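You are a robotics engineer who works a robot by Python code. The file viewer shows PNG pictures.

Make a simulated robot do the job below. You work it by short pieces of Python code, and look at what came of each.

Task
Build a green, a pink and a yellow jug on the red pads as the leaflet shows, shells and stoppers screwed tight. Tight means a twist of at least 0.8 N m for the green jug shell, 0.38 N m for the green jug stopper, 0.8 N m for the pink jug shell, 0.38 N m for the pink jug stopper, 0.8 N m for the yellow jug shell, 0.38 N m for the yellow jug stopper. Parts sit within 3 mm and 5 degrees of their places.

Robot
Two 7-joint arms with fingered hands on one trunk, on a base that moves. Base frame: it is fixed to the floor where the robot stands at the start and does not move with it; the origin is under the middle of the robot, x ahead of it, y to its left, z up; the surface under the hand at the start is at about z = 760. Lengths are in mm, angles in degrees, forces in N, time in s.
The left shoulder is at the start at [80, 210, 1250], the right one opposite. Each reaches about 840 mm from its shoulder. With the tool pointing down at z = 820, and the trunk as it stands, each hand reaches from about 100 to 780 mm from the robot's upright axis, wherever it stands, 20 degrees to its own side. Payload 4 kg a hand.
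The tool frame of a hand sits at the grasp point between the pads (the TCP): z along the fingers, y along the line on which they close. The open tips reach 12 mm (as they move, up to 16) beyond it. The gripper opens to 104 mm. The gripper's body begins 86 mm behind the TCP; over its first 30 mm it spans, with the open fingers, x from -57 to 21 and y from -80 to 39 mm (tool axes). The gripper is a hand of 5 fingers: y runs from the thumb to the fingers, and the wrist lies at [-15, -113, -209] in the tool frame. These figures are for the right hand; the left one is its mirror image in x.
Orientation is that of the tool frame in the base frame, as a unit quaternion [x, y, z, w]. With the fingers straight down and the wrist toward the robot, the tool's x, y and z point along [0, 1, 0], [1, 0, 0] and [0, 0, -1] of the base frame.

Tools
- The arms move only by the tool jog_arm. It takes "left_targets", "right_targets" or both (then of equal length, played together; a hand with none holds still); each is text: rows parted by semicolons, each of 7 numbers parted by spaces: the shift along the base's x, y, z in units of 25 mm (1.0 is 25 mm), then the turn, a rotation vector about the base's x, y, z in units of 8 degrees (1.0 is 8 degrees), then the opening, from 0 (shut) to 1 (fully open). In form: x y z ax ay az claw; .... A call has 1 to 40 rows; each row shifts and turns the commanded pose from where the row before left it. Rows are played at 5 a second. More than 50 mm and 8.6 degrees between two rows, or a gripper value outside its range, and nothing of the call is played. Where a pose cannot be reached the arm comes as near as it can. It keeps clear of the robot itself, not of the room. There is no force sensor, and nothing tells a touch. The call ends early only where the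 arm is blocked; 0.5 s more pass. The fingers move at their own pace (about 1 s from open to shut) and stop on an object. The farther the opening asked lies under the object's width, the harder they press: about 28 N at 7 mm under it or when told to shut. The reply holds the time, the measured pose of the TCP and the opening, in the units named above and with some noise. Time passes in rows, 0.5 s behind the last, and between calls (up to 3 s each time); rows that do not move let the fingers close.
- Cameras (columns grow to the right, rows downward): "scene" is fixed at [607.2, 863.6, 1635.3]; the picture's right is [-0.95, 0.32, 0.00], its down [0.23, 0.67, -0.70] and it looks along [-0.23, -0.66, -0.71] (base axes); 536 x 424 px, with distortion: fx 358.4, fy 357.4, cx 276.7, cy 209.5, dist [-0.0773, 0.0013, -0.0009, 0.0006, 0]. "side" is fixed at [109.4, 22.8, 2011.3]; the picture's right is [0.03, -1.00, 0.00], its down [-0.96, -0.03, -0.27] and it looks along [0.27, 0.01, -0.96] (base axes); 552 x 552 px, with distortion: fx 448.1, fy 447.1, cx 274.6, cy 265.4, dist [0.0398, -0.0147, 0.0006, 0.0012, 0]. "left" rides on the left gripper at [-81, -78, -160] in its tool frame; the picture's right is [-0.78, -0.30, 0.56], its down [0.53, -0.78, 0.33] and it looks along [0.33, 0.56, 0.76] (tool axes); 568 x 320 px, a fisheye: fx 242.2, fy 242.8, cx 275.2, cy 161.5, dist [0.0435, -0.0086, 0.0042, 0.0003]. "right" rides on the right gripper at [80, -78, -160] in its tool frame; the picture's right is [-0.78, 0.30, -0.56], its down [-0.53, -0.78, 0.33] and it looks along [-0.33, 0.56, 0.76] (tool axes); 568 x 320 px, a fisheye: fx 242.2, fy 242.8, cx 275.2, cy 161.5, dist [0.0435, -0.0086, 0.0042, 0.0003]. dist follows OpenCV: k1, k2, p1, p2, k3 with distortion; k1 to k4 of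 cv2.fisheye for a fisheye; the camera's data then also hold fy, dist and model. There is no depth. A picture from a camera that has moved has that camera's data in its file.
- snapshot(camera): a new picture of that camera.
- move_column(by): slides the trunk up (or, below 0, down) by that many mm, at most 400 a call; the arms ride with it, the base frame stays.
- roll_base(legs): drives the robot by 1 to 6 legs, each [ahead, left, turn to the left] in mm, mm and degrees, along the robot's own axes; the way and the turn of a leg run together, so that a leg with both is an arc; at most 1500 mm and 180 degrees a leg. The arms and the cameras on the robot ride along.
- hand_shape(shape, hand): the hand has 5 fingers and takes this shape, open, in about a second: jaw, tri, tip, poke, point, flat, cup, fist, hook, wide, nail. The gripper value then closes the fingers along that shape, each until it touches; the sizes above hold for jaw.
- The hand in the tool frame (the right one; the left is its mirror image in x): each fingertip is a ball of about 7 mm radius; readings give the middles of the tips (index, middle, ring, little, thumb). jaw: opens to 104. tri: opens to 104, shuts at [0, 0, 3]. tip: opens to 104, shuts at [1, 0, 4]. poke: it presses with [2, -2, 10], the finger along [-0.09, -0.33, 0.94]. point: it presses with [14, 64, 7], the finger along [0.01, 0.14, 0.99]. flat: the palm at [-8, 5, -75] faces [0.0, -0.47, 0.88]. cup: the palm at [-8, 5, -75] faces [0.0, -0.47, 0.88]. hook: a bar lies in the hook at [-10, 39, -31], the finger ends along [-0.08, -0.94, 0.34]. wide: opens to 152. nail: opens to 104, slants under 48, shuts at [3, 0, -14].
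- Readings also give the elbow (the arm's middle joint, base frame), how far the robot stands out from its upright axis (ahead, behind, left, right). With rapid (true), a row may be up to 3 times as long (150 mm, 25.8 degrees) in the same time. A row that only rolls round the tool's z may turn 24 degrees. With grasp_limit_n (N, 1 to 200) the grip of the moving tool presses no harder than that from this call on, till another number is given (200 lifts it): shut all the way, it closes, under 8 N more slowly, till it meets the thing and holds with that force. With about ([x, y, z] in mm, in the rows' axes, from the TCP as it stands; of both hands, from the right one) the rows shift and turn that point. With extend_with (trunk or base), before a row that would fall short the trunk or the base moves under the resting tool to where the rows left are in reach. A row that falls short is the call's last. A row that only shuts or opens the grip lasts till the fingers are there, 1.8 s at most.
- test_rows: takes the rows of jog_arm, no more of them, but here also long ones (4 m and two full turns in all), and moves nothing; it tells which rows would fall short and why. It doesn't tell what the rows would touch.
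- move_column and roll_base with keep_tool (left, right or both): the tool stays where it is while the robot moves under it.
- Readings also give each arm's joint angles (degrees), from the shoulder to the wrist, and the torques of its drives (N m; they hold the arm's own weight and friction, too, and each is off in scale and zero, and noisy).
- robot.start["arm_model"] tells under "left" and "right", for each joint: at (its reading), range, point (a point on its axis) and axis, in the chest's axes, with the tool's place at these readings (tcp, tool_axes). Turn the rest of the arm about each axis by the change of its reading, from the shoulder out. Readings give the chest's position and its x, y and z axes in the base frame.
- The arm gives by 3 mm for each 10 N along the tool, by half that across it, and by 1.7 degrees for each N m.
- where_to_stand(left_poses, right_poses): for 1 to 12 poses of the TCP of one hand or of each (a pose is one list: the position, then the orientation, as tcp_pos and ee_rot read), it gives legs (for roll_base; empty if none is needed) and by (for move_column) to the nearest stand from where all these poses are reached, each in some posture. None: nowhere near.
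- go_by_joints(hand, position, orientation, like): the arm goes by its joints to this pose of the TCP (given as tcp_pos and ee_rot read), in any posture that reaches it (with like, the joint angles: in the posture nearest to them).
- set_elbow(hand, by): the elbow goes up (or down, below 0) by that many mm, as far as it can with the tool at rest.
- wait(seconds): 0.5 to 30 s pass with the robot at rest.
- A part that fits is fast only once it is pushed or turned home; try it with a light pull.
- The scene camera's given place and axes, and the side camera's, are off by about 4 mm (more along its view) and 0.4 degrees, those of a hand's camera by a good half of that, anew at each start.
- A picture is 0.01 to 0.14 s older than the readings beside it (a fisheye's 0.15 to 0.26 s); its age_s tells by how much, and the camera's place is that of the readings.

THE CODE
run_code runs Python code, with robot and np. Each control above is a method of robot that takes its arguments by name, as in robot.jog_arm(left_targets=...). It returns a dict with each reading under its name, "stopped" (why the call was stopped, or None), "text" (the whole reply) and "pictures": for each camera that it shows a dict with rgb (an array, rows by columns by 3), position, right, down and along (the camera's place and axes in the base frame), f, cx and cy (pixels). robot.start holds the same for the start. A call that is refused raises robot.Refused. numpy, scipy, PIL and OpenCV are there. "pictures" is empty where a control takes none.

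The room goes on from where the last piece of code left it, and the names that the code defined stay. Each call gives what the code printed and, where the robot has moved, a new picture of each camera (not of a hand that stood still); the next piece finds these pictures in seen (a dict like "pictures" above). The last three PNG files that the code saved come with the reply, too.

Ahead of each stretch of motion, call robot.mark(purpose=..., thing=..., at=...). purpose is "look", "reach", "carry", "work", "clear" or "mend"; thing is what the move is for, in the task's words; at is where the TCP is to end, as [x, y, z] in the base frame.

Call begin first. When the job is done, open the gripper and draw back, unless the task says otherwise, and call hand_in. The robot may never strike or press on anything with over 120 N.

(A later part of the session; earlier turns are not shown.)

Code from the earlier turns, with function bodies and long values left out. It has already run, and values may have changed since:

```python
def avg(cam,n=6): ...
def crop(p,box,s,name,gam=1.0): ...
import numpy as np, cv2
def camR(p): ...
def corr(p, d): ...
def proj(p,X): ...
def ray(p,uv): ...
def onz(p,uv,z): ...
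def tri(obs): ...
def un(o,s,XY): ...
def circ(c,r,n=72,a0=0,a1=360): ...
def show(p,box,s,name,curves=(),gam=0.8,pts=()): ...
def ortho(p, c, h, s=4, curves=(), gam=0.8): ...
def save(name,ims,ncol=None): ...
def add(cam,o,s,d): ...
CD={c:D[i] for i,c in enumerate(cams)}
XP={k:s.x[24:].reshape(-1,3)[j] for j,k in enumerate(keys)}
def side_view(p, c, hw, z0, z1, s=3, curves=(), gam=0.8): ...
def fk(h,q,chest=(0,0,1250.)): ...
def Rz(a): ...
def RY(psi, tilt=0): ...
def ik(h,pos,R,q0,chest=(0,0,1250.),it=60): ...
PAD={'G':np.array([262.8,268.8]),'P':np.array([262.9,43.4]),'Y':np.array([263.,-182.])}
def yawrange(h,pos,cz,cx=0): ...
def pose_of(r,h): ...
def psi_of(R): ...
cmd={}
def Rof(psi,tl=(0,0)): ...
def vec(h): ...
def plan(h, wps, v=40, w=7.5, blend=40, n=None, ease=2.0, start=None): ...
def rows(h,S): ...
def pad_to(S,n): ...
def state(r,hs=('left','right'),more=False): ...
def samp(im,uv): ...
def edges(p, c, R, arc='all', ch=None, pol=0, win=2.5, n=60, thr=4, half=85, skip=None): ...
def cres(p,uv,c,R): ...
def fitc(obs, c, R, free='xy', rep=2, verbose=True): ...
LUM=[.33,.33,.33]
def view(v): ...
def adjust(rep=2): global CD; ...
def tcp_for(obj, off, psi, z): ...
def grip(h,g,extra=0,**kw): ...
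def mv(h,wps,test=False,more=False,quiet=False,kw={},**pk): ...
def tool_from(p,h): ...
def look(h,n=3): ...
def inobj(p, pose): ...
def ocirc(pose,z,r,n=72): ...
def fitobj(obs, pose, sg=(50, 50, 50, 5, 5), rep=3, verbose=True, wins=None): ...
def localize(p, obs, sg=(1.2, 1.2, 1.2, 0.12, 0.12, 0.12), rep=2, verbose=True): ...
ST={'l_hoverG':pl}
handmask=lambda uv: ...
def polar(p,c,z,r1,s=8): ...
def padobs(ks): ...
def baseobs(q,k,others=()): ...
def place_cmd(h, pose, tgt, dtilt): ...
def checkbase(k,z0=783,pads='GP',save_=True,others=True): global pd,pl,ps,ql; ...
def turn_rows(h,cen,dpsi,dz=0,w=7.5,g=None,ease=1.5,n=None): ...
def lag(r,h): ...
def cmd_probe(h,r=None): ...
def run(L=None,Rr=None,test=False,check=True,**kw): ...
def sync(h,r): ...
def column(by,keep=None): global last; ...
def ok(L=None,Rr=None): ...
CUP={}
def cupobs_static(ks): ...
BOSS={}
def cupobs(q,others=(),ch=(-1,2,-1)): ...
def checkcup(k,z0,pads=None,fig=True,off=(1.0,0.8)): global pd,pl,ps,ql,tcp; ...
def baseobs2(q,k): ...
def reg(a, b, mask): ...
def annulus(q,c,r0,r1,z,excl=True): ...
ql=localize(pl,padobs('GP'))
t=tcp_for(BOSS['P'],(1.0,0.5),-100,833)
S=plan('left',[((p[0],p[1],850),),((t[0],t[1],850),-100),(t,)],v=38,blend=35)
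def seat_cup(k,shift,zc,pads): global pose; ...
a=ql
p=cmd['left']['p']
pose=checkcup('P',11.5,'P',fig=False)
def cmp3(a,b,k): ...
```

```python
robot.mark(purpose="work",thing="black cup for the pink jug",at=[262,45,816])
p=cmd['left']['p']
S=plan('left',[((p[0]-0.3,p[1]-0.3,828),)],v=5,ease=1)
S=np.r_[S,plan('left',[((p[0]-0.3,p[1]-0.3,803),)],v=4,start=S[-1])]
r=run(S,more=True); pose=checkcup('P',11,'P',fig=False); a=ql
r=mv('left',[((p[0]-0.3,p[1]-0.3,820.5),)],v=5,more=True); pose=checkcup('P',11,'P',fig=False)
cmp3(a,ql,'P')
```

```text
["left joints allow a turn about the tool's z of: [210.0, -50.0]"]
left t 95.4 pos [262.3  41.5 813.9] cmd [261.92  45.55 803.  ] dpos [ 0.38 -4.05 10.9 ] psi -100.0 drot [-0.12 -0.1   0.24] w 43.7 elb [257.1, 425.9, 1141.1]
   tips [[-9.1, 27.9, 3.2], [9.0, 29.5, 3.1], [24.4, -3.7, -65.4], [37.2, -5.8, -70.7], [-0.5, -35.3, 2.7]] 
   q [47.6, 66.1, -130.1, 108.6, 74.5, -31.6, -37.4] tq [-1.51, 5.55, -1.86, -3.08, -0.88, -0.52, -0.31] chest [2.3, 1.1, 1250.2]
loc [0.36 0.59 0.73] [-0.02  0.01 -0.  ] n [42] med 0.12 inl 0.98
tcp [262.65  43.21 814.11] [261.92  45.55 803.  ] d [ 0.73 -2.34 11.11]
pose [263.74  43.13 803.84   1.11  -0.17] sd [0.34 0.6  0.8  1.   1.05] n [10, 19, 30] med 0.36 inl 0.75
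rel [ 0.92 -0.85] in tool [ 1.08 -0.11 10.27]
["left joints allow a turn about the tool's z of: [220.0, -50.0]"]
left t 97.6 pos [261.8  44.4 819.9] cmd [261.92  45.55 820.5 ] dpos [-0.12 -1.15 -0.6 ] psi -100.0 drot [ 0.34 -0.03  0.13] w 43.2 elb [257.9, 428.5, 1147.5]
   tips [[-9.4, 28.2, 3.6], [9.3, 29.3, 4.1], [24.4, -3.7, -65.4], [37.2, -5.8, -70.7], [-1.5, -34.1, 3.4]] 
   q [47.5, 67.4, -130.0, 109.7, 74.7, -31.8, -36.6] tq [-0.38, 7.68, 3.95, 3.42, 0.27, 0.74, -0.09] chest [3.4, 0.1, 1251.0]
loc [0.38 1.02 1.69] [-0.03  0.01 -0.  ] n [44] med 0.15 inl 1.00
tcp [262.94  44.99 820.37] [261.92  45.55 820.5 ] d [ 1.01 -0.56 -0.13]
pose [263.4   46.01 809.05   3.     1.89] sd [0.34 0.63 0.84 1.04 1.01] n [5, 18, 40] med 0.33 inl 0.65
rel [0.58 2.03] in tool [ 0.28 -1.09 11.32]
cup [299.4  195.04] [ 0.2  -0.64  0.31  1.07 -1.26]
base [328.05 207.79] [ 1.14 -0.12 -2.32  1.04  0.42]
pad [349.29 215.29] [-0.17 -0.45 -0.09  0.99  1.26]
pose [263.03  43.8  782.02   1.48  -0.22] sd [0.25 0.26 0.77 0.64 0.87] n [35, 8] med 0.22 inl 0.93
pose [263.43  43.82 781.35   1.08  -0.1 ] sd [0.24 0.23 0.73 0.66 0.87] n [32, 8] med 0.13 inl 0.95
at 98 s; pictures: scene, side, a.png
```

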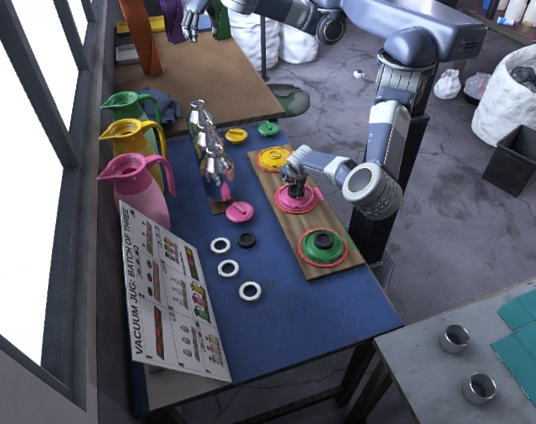

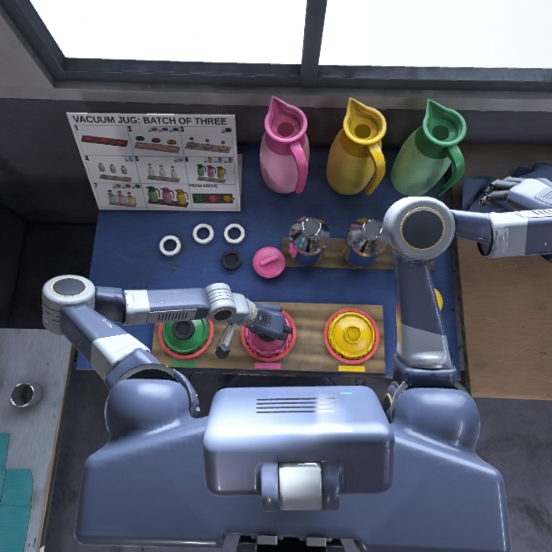

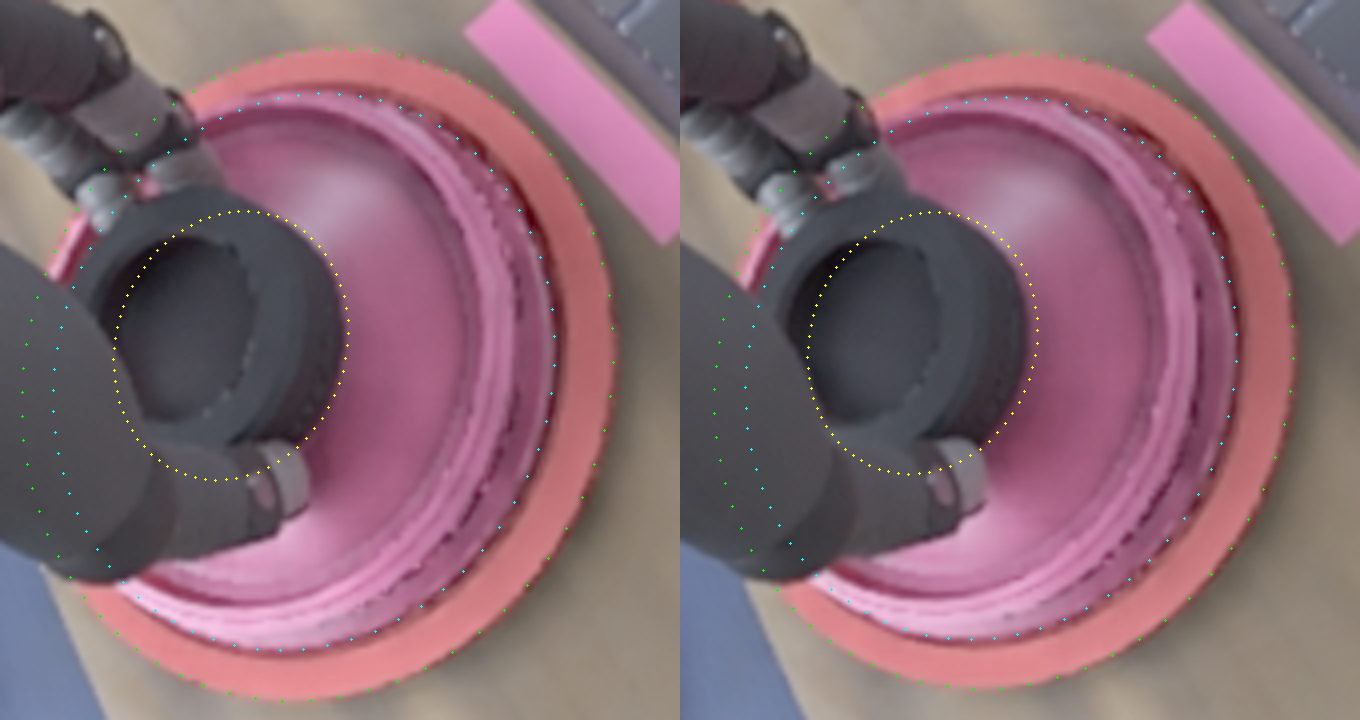

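```python
p=cmd['left']['p']
robot.mark(purpose="clear",thing="black cup for the pink jug",at=[262,45,860])
S=plan('left',[((p[0],p[1]-0.5,812.5),)],v=3,ease=1); s=S[-1].copy(); s[4]=0.74
r=run(np.r_[S,[s]],quiet=True)
t=tcp_for(CUP['b3'],(0.8,0.3),-70,774.5)
robot.mark(purpose="reach",thing="black cup for the yellow jug",at=t.tolist())
p=cmd['left']['p']
S=plan('left',[((p[0],p[1],862),),((t[0],t[1],855),-70),((t[0],t[1],792),)],v=40,blend=30)
S=np.r_[S,plan('left',[(t,)],v=12,start=S[-1],ease=1)]
r=run(S,more=True)
pl=look('left'); ql=localize(pl,padobs('GP')); tcp=tool_from(corr(ql,-CD['left']),'left')[0]; print(tcp); ST['l_b3']=ql
pose,E=fitobj(cupobs(ql),(*CUP['b3'],761.5,0,0),sg=(4,4,.5,.3,.3),wins=[3,2.5,1.5,1.5],rep=4); print('in tool',RY(-70).T@(pose[:3]-tcp))
```

```text
["left joints allow a turn about the tool's z of: [210.0, -50.0]"]
["left joints allow a turn about the tool's z of: [130.0, -10.0]"]
left t 103.2 pos [468.1 158.5 773. ] cmd [468.99 158.26 774.5 ] dpos [-0.89  0.24 -1.5 ] psi -70.0 drot [-0.02  0.11  0.15] w 75.7 elb [228.8, 435.1, 1116.3]
   tips [[-9.5, 45.1, 4.0], [9.3, 45.6, 4.4], [24.6, -6.1, -55.3], [36.3, -7.3, -62.7], [-0.4, -45.9, 3.5]] 
   q [52.7, 61.9, -113.4, 74.6, 102.1, -36.8, -60.7] tq [-0.32, 11.25, 5.11, 2.77, 0.41, 0.4, -0.07] chest [4.4, 0.4, 1250.0]
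loc [-0.26  1.22  0.66] [-0.12 -0.01 -0.08] n [10, 20] med 0.63 inl 0.57
[467.93 159.18 773.11]
pose [468.62 158.04 761.67  -0.06   0.01] sd [0.32 0.22 0.43 0.29 0.28] n [10, 6, 39] med 0.36 inl 0.67
in tool [ 0.25  1.3  11.44]
at 103 s; pictures: scene, left, side
```

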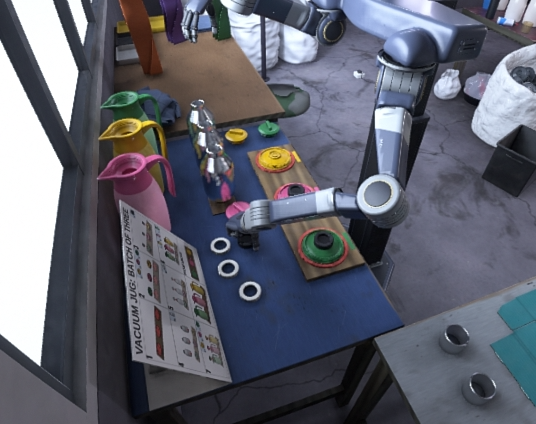

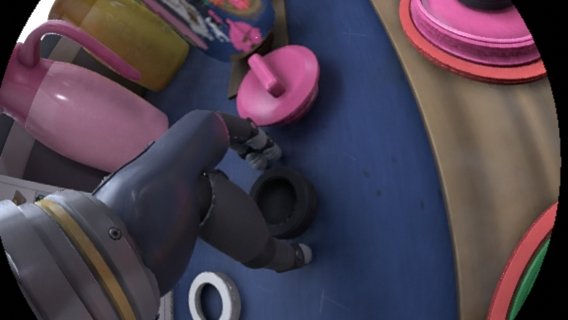

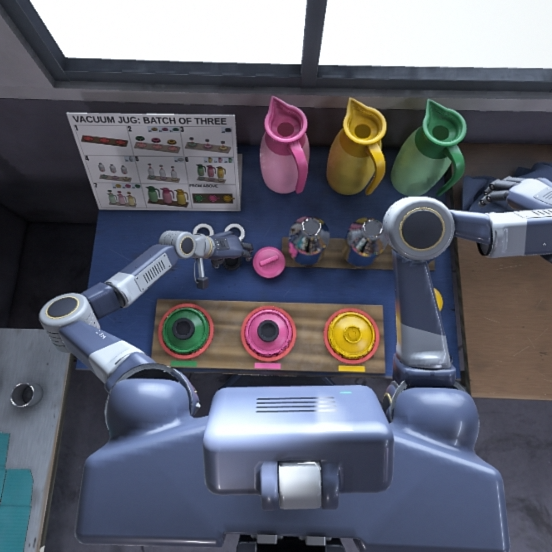

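```python
r=grip('left',0.3,more=True)
p=cmd['left']['p'].copy()
BOSS['Y'][:2]=[263.2,-181.4]
t=tcp_for(BOSS['Y'],(0.5,1.5),-85,833)
robot.mark(purpose="carry",thing="black cup for the yellow jug",at=[float(t[0]),float(t[1]),817])
S=plan('left',[((p[0],p[1],862),),((335,50,862),-80),((t[0],t[1],858),-85),(t,)],v=40,blend=40)
r=run(S,more=True)
pose=checkcup('Y',11.5,'Y')
```

```text
["left joints allow a turn about the tool's z of: [130.0, -10.0]"]
left t 104.5 pos [468.  158.6 773.1] cmd [468.99 158.26 774.5 ] dpos [-0.99  0.34 -1.4 ] psi -70.0 drot [-0.02  0.11  0.15] w 44.9 elb [228.8, 435.1, 1116.3]
   tips [[-9.0, 31.4, 3.5], [10.1, 33.3, 4.4], [24.9, -6.5, -60.1], [35.6, -7.8, -66.0], [1.0, -32.4, 3.0]] 
   q [52.7, 61.9, -113.5, 74.6, 102.1, -36.8, -60.6] tq [-0.55, 10.98, 4.96, 2.82, 0.4, 0.53, 0.03] chest [4.3, 0.5, 1249.9]
["left joints allow a turn about the tool's z of: [160.0, -170.0]"]
left t 108.7 pos [ 261.4 -181.8  830.5] cmd [ 262.57 -179.95  833.  ] dpos [-1.17 -1.85 -2.5 ] psi -85.0 drot [0.11 0.12 0.16] w 43.4 elb [323.0, 224.8, 1072.0]
   tips [[-9.2, 31.1, 4.0], [10.1, 33.3, 4.4], [25.3, -4.0, -66.0], [36.7, -6.0, -70.3], [1.0, -32.4, 3.0]] 
   q [-0.8, 52.9, -100.9, 90.8, 41.5, -46.2, 18.1] tq [-0.28, 10.01, 4.9, 4.14, -0.1, 0.84, -0.06] chest [3.1, 0.2, 1251.1]
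loc [-0.12 -0.44 -0.31] [ 0.01  0.02 -0.01] n [43] med 0.12 inl 1.00
tcp [ 262.04 -182.14  830.62] [ 262.57 -179.95  833.  ] d [-0.53 -2.19 -2.38]
pose [ 264.02 -183.76  820.63   -0.9    -0.56] sd [0.43 0.55 0.84 0.9  0.98] n [18, 19, 19] med 0.31 inl 0.73
rel [ 0.82 -2.36] in tool [1.83 1.78 9.99]
at 109 s; pictures: scene, left, side, a.png
```

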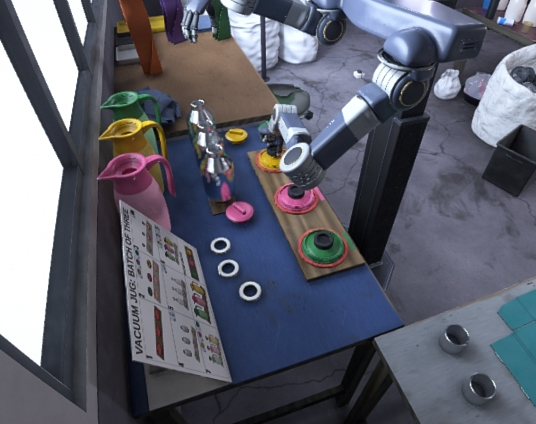

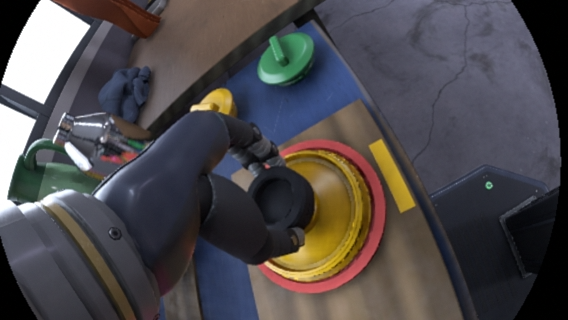

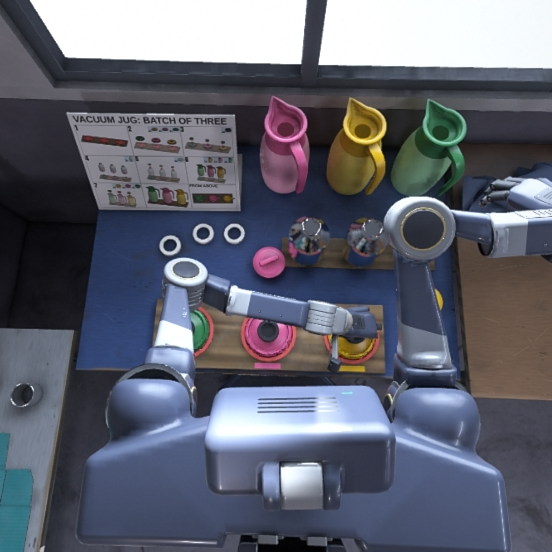

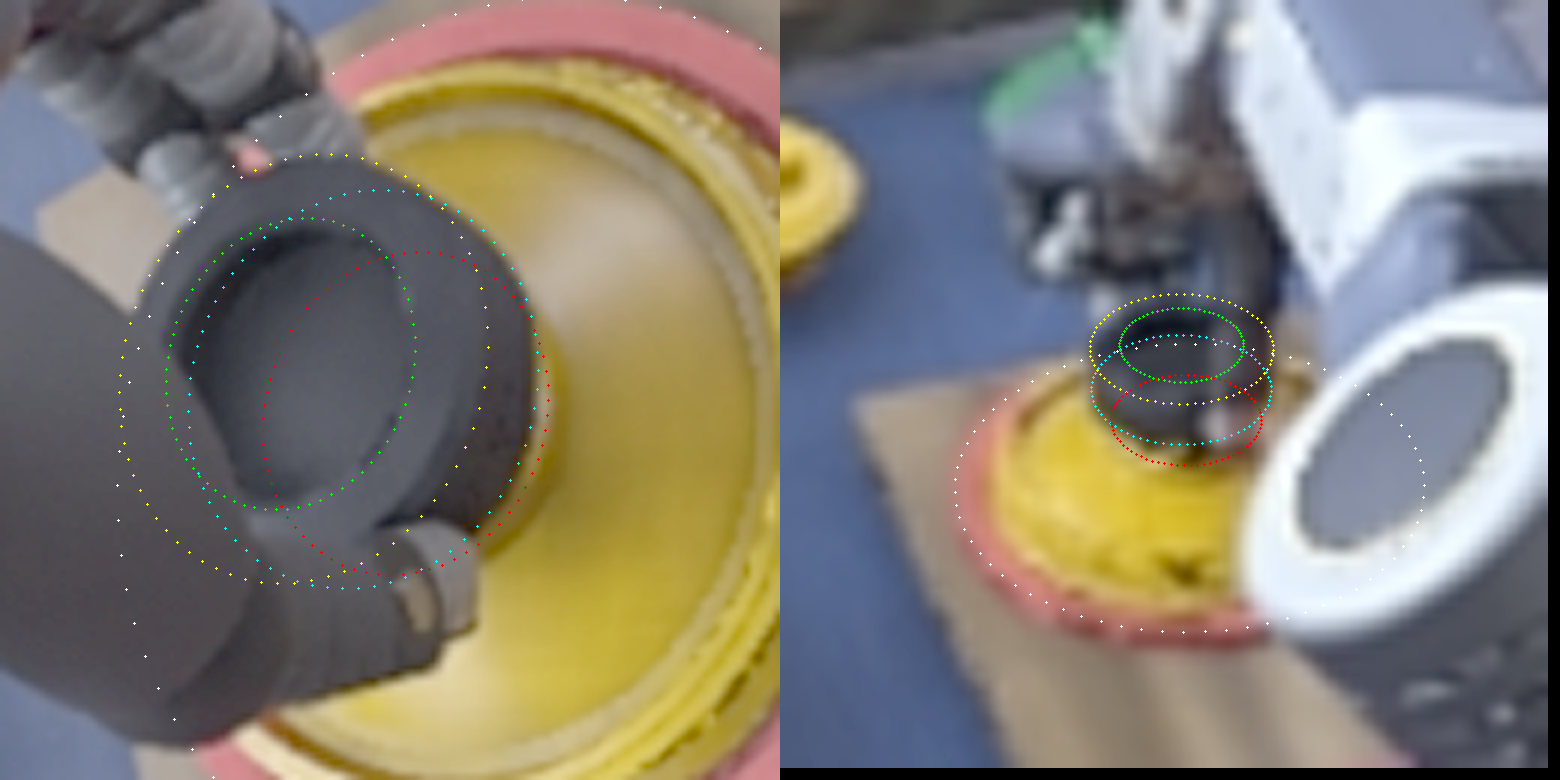

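```python
p=cmd['left']['p']; t=p+[-0.8,2.2,0]
r=mv('left',[((t[0],t[1],826),),((t[0],t[1],812.5),)],v=4,blend=2,more=True)
pose=checkcup('Y',10.5,'Y',fig=False)
FL={k:XP[k][:2].copy() for k in ['f1','f2','f3']}
def flcur(k): 
    c=FL[k]; return [circ((*c,975),25),circ((*c,955),24),circ((*c,910),52),circ((*c,810),52),circ((*c,775),25),circ((*c,764.6),18)]
q1=localize(ST['l_gripcup'],padobs('G'),verbose=False)
q2=localize(ST['l_placeG'],padobs('GP'),verbose=False)
ims=[side_view(q,FL['f1'],85,755,990,3.5,flcur('f1'),0.6) for q in [ST['l_b2'],q2,ST['l_cuppress']]]
save('a.png',ims)
ims=[side_view(q,FL['f1'],85,755,990,3.5,(),0.6) for q in [ST['l_b2'],q2,ST['l_b3']]]
save('b.png',ims)
```

```text
["left joints allow a turn about the tool's z of: [160.0, -180.0]"]
left t 110.4 pos [ 260.9 -179.6  817.6] cmd [ 261.77 -177.75  812.5 ] dpos [-0.87 -1.85  5.1 ] psi -85.0 drot [-0.12  0.22  0.16] w 43.8 elb [317.4, 228.8, 1063.5]
   tips [[-7.7, 31.3, 4.5], [9.2, 32.0, 4.0], [25.3, -4.0, -66.0], [36.7, -6.0, -70.3], [0.1, -33.3, 3.1]] 
   q [0.0, 51.1, -102.1, 89.2, 40.1, -44.1, 17.4] tq [-0.43, 6.94, 1.84, 0.72, -0.28, 0.05, -0.2] chest [3.0, -0.9, 1250.3]
loc [0.36 1.23 1.17] [-0.05  0.    0.  ] n [44] med 0.13 inl 1.00
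tcp [ 261.24 -178.98  816.88] [ 261.77 -177.75  812.5 ] d [-0.53 -1.23  4.38]
pose [ 262.82 -179.99  807.75   -0.85    0.6 ] sd [0.38 0.54 0.91 0.89 1.03] n [13, 18, 26] med 0.25 inl 0.68
rel [-0.38  1.41] in tool [1.49 1.15 9.13]
at 110 s; pictures: scene, left, side, a.png, b.png
```

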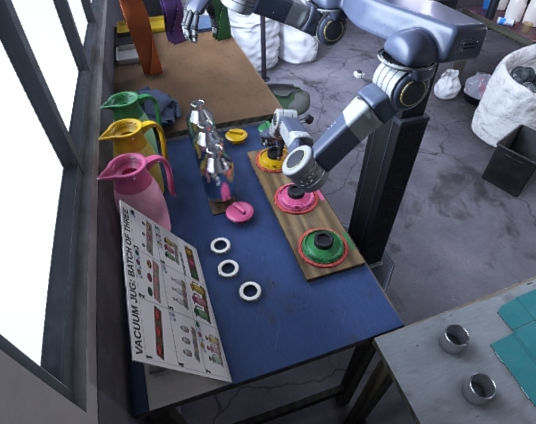

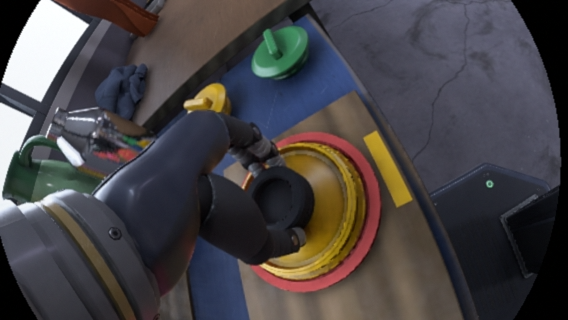

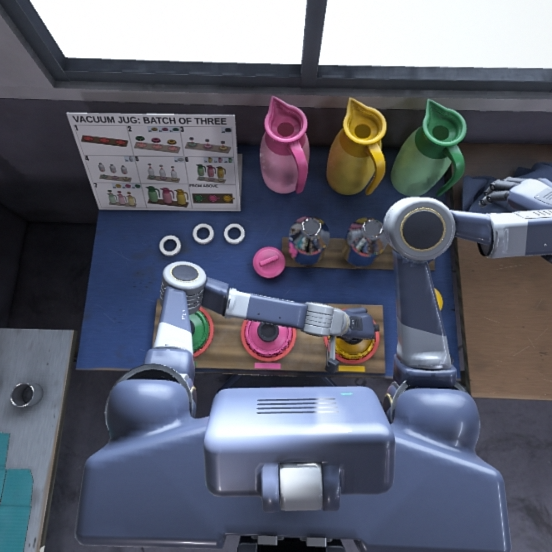

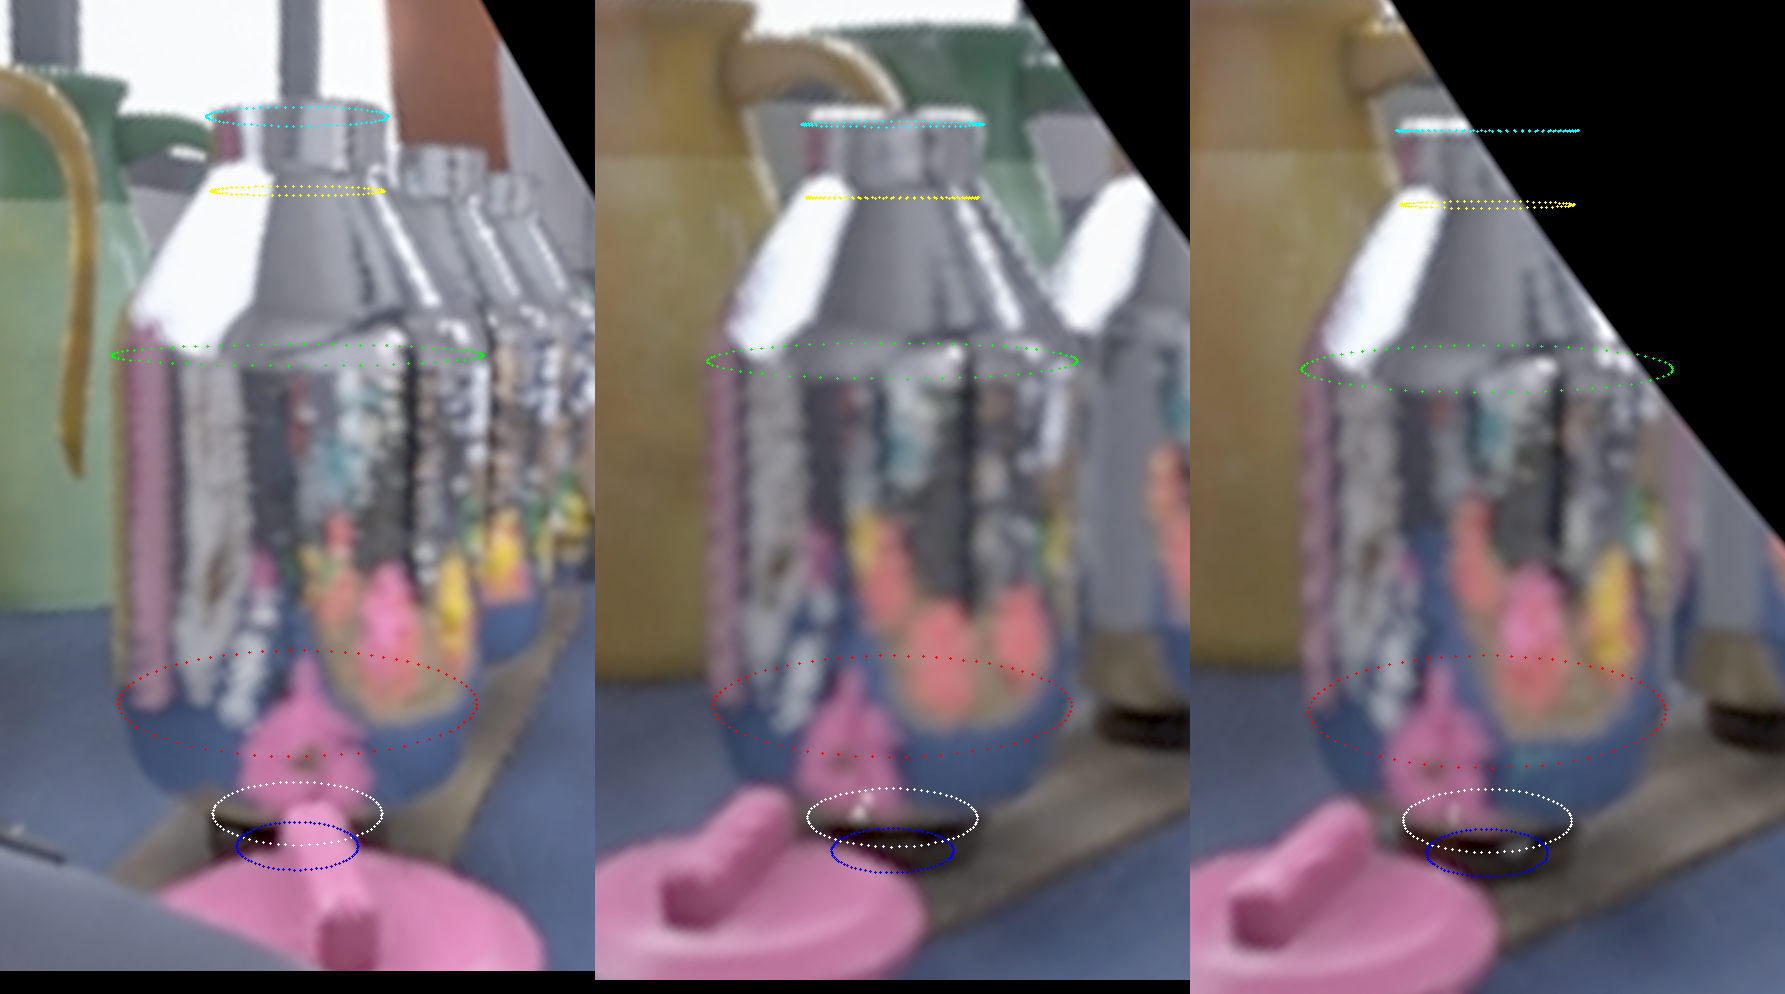

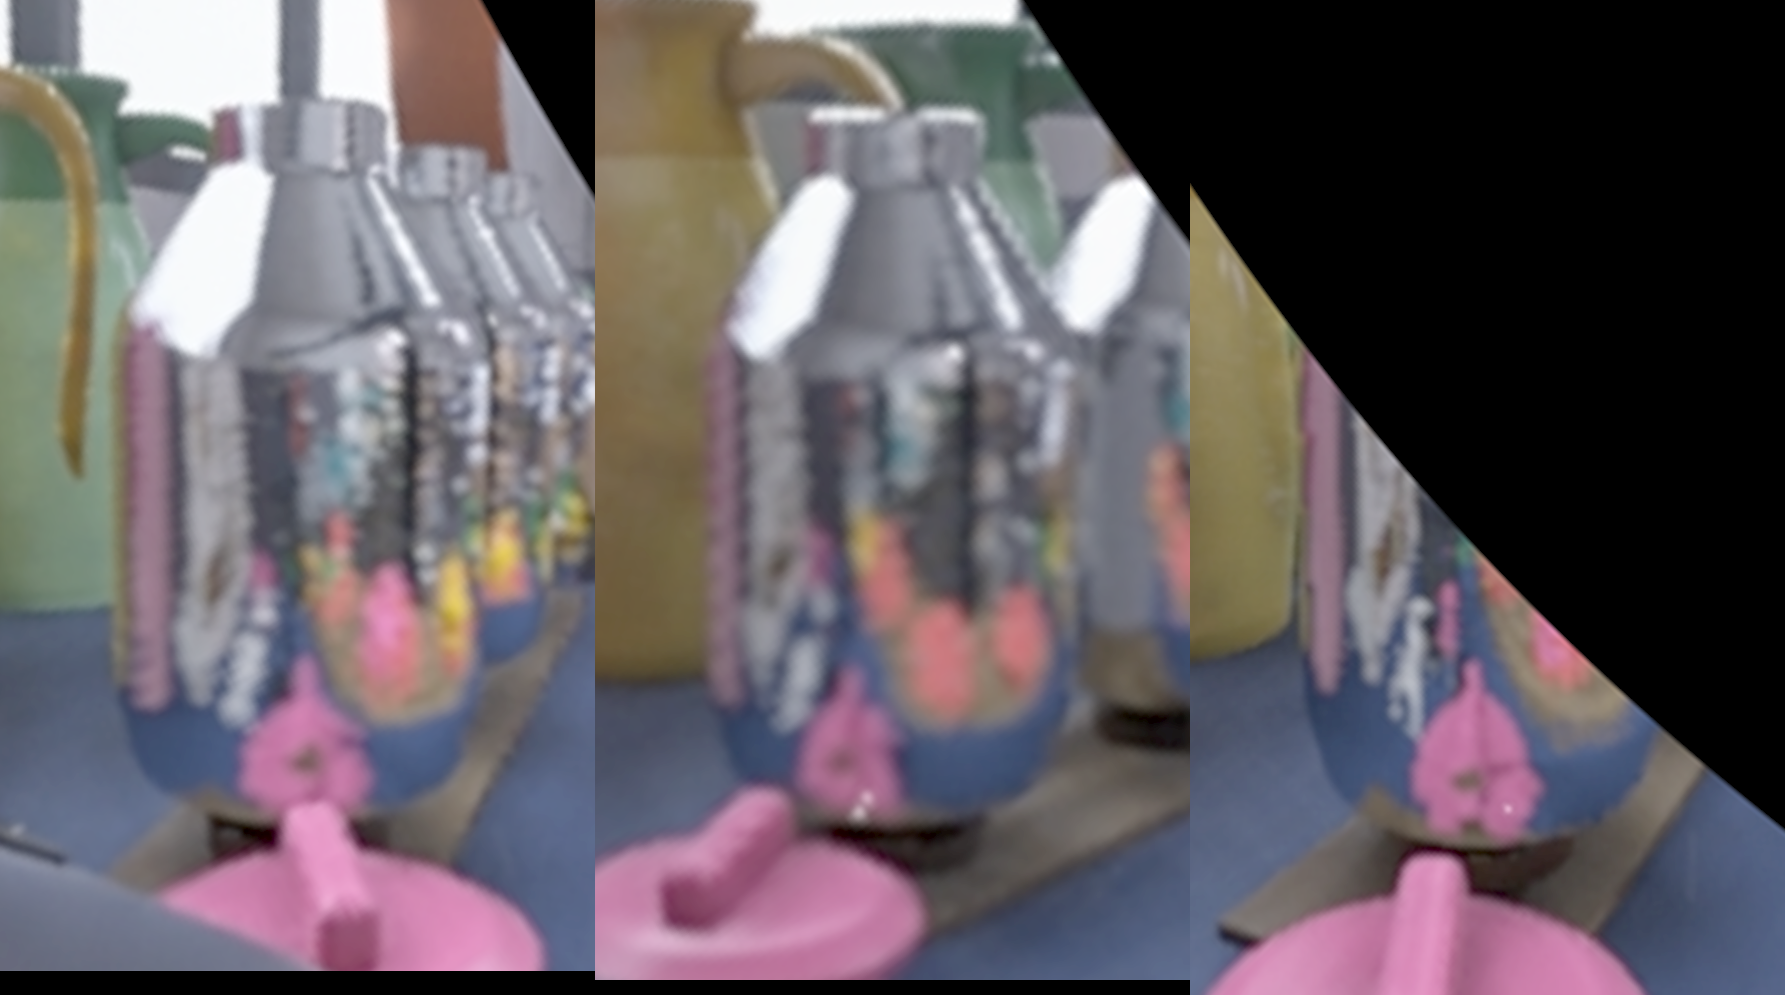

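```python
robot.mark(purpose="clear",thing="black cup for the yellow jug",at=[262,-178,965])
s=vec('left'); s[2]+=2; s2=s.copy(); s2[4]=0.72
r=run(np.array([s,s2]),quiet=True)
r=column(150,'right')
t=tcp_for(FL['f1'],(0.5,0),-65,1012)
robot.mark(purpose="reach",thing="flask for the green jug",at=[float(t[0]),float(t[1]),972])
S=plan('left',[((330,-145,1020),-80),(t,-65,0.70)],v=40,blend=50)
r=run(S,more=True)
pl=look('left',4); ST['l_hf1']=pl
ql=localize(pl,padobs('PY')); tcp=tool_from(corr(ql,-CD['left']),'left')[0]; print(tcp)
show(ql,(200,100,420,320),5,'a.png',flcur('f1')[:4],0.7)
```

```text
["left joints allow a turn about the tool's z of: [160.0, -180.0]"]
left t 114.8 pos [ 261.5 -177.5  963.5] cmd [ 261.77 -177.75  964.5 ] dpos [-0.27  0.25 -1.  ] psi -85.0 drot [0.22 0.24 0.16] w 74.2 elb [317.2, 229.2, 1215.6]
right t 114.8 pos [ 439.1 -404.  1196.5] cmd [ 440. -400. 1198.] dpos [-0.9 -4.  -1.5] psi 35.0 drot [ 0.2  -0.11 -0.03] w 82.2 elb [376.3, -183.9, 1448.7]
chest [2.8, -1.6, 1399.9] [-775.0, 65.0]
["left joints allow a turn about the tool's z of: [80.0, -160.0]"]
left t 117.3 pos [ 501.7  -54.8 1011.2] cmd [ 501.84  -56.99 1012.  ] dpos [-0.14  2.19 -0.8 ] psi -65.0 drot [-0.05  0.22 -0.29] w 72.6 elb [332.3, 319.9, 1274.7]
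   tips [[-9.2, 43.9, 3.3], [9.2, 42.8, 4.8], [24.1, -7.6, -55.2], [36.7, -8.0, -61.7], [-0.6, -44.7, 3.1]] 
   q [19.1, 64.9, -96.1, 75.0, 72.1, -41.7, -8.4] tq [-0.68, 11.86, 5.26, 2.57, -0.02, 1.0, 0.03] chest [3.5, -0.0, 1399.7]
loc [-1.01 -0.25  0.44] [-0.03  0.02 -0.05] n [29, 56] med 0.13 inl 1.00
[ 500.52  -55.75 1010.33]
at 117 s; pictures: scene, left, side, a.png
```

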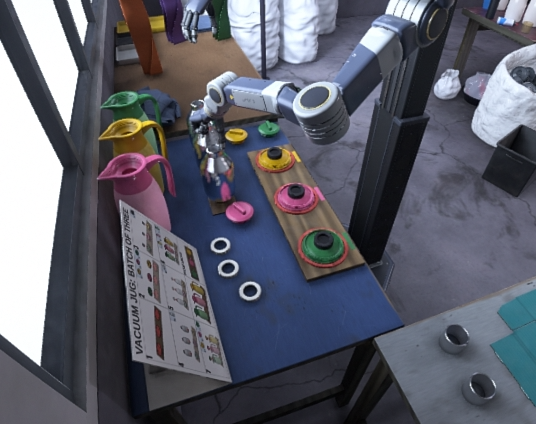

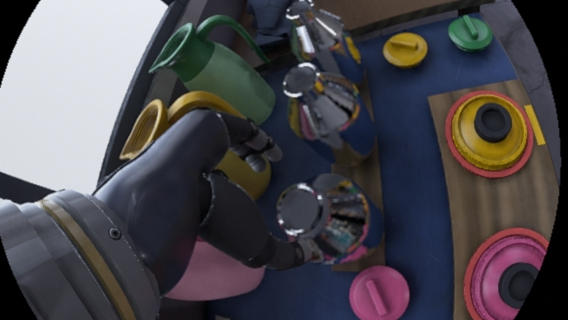

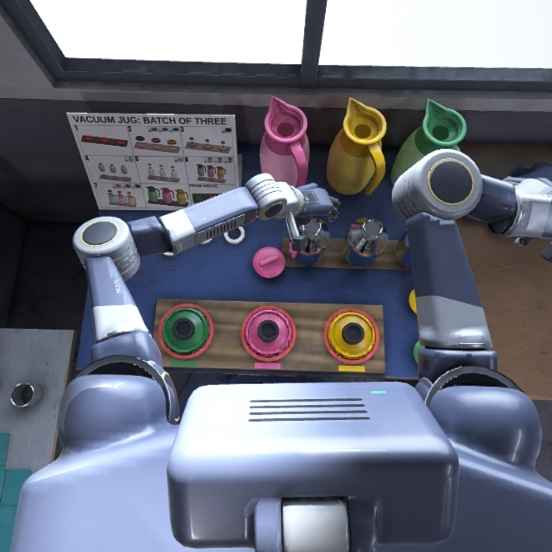

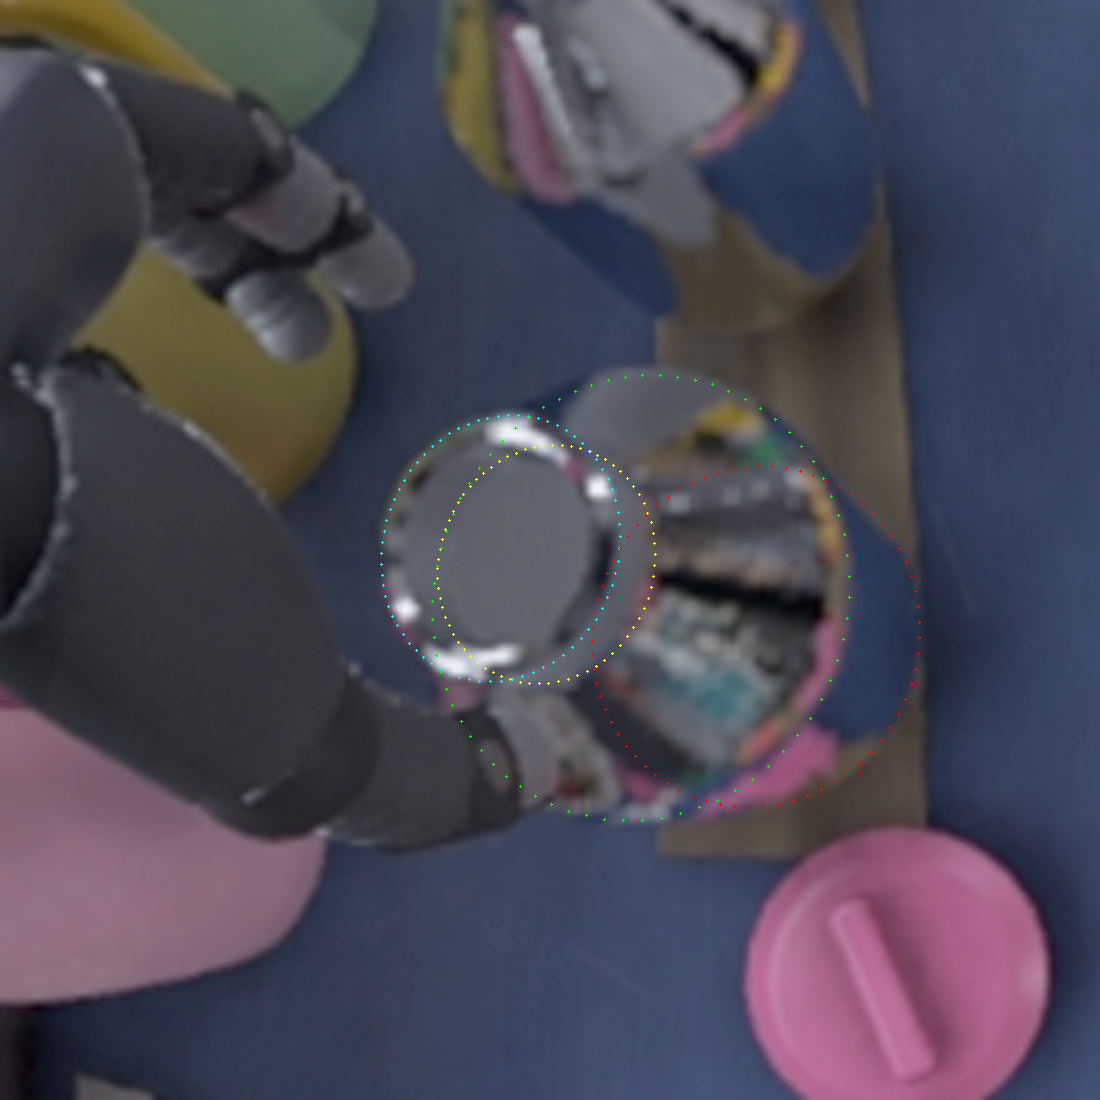

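```python
ps=corr(avg('scene',6),CD['scene']); pd=corr(avg('side',6),CD['side']); ST['scene3']=ps; ST['side3']=pd
CUPC={}
for k in 'GPY':
    vs=[ps,pd]+([ql] if k!='G' else [ST['l_b2']])
    ob=[(v,0,0,dict(arc='far',ch=LUM,pol=1,half=80,win=2,n=40)) for v in vs]+[(v,-16,0,dict(arc='near',ch=LUM,pol=1,half=70,win=2,n=40)) for v in vs]
    c,R,E=fitc(ob,(*BOSS[k][:2],821.7),28.5,'xyz',3); CUPC[k]=c; print(k,c[:2]-PAD[k])
cmd['left']['p']=cmd['left']['p']+[-0.7,1.6,-1.2]
t=tcp_for(FL['f1'],(0.3,0),-65,973)
S=plan('left',[((t[0],t[1],995),None,0.68),(t,None,0.66)],v=12,blend=10,ease=1.5)
r=run(S,more=True)
ST['l_prefl']=look('left')
r=grip('left',0.25,more=True)
ST['l_gripfl']=look('left')
save('a.png',[show(ST[k],(220,130,400,300),5,None,flcur('f1')[:4],0.7) for k in ['l_prefl','l_gripfl']])
```

```text
fit {'x': 263.52, 'y': 270.23, 'z': 821.8, 'r': 28.5} n [7, 18, 3, 16, 16, 15] med 0.14 inl 0.97
G [1.28 0.96]
fit {'x': 263.73, 'y': 44.34, 'z': 822.58, 'r': 28.5} n [18, 17, 4, 16, 15, 16] med 0.13 inl 0.97
P [1.61 0.37]
fit {'x': 263.62, 'y': -180.62, 'z': 822.57, 'r': 28.5} n [17, 18, 18, 15, 15, 16] med 0.13 inl 0.98
Y [1.39 0.66]
["left joints allow a turn about the tool's z of: [70.0, -150.0]"]
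left t 118.7 pos [502.3 -57.5 973.5] cmd [502.02 -56.91 973.  ] dpos [ 0.28 -0.59  0.5 ] psi -65.0 drot [-0.07  0.34 -0.29] w 68.8 elb [325.0, 306.9, 1255.1]
   tips [[-9.1, 41.9, 4.3], [8.6, 42.3, 4.4], [24.1, -7.6, -55.2], [35.9, -7.4, -60.5], [-0.5, -43.4, 3.0]] 
   q [17.2, 60.7, -96.5, 69.4, 71.7, -38.3, -12.3] tq [-0.3, 12.09, 5.26, 2.71, 0.01, 0.96, -0.04] chest [3.5, -0.0, 1399.7]
["left joints allow a turn about the tool's z of: [70.0, -150.0]"]
left t 120.0 pos [502.4 -57.1 973.7] cmd [502.02 -56.91 973.  ] dpos [ 0.38 -0.19  0.7 ] psi -65.0 drot [-0.07  0.34 -0.29] w 36.3 elb [325.0, 306.9, 1255.1]
   tips [[-10.3, 26.3, 3.8], [7.7, 27.0, 3.5], [25.1, -7.3, -60.2], [36.6, -6.3, -67.4], [-2.2, -28.5, 3.0]] 
   q [17.3, 60.7, -96.5, 69.5, 71.6, -38.3, -12.3] tq [-1.01, 12.99, 5.51, 2.79, 0.16, 0.93, 0.04] chest [3.4, 0.1, 1399.7]
at 120 s; pictures: scene, left, side, a.png
```

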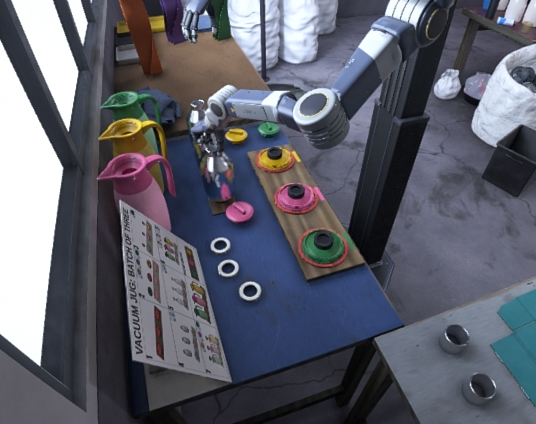

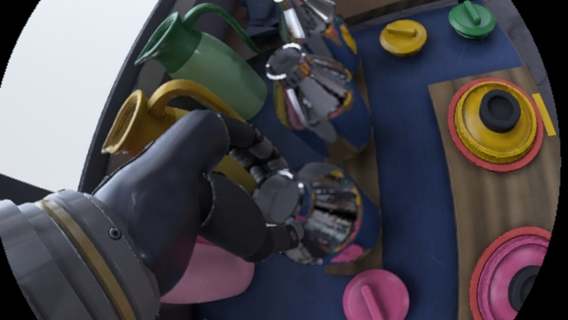

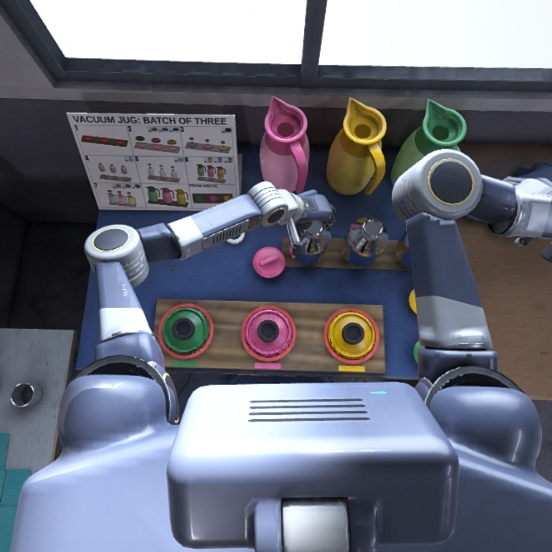

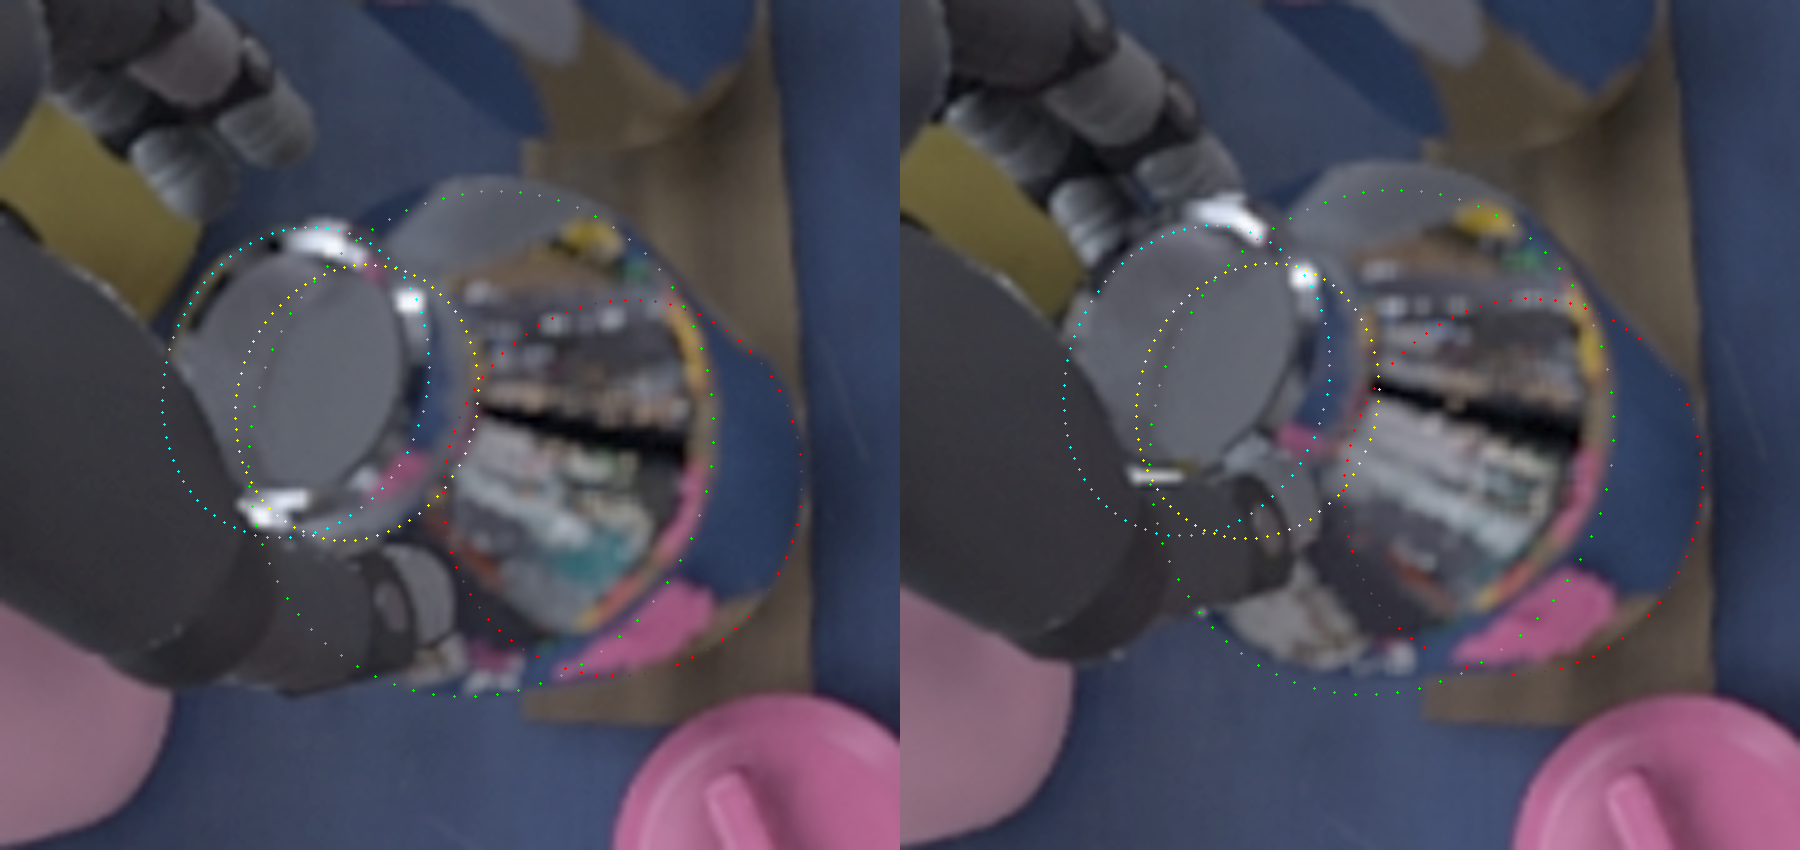

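```python
r=robot.hand_shape(shape='tri',hand='right'); cmd['right']['g']=1.0
cmd['right']['p']=cmd['right']['p']+[-0.7,-2.5,-0.8]
p=cmd['left']['p'].copy()
t=tcp_for(CUPC['G'],(-0.5,0.5),-85,1045)
robot.mark(purpose="carry",thing="flask for the green jug",at=[float(t[0]),float(t[1]),1023])
S=plan('left',[((p[0],p[1],995),)],v=8,ease=1.0)
S=np.r_[S,plan('left',[((p[0],p[1],1065),),((t[0]+10,t[1]-15,1065),-85),(t,)],v=32,blend=45,start=S[-1],ease=2.5)]
t2=tcp_for(FL['f2'],(-0.3,0),55,1012)
SR=plan('right',[((490,-250,1080),50,0.75),(t2,55,0.70)],v=30,blend=50)
SR=np.r_[np.repeat(vec('right')[None],len(S)-len(SR),0),SR]
r=run(S,SR,more=True)
pl=look('left',4); pr=look('right',4); ps=corr(avg('scene',6),CD['scene']); pd=corr(avg('side',4),CD['side'])
ql=localize(pl,padobs('GP')); tcp=tool_from(corr(ql,-CD['left']),'left')[0]; print(tcp)
def flmodel(pose):
    # origin: top of the flask
    return [ocirc(pose,-2,25),ocirc(pose,-67,52),ocirc(pose,-167,52),ocirc(pose,-212,18,36)]
c=CUPC['G']; pose=(c[0],c[1],tcp[2]+3.5,0,0); cur=flmodel(pose)+[circ((c[0],c[1],823.5),19.3,36)]
show(ql,(230,130,420,300),6,'a.png',cur,0.7)
save('b.png',[side_view(ps,c,80,790,1050,4,cur,0.7),side_view(pr,c,80,790,1050,4,cur,0.7)])
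```

```text
["left joints allow a turn about the tool's z of: [200.0, -40.0]", "right joints allow a turn about the tool's z of: [360.0, -90.0]"]
left t 126.4 pos [ 265.   270.8 1043.7] cmd [ 263.97  270.77 1045.  ] dpos [ 1.03  0.03 -1.3 ] psi -85.0 drot [0.1  0.23 0.04] w 36.0 elb [-4.2, 490.3, 1328.9]
   tips [[-9.4, 26.3, 4.1], [9.8, 27.2, 4.4], [25.3, -5.1, -64.9], [36.8, -6.1, -70.2], [-0.5, -29.3, 3.0]] 
   q [103.3, 74.1, -115.4, 113.8, 102.3, -64.2, -81.2] tq [-0.7, 8.12, 4.21, 3.07, 0.88, 0.23, 0.04] chest [3.8, 2.5, 1402.7]
right t 126.4 pos [ 504.4 -204.9 1013.5] cmd [ 502.7  -206.68 1012.  ] dpos [1.7  1.78 1.5 ] psi 55.0 drot [ 0.22 -0.07 -0.28] w 73.8 elb [344.4, -69.9, 1367.4]
   tips [[8.4, 42.6, 3.3], [-9.6, 43.6, 4.2], [-24.7, -7.0, -54.8], [-36.9, -8.3, -62.7], [0.0, -44.5, 2.7]] 
   q [-25.2, 81.5, 118.7, 83.3, -50.7, -81.3, -128.0] tq [0.38, 13.01, -4.02, 0.8, 0.78, -0.55, -0.04] chest [3.8, 2.5, 1402.7]
loc [ 0.27 -0.01 -0.67] [-0.04  0.06  0.05] n [35, 60] med 0.13 inl 0.98
[ 264.94  271.35 1045.97]
at 126 s; pictures: scene, right, left, side, a.png, b.png
```

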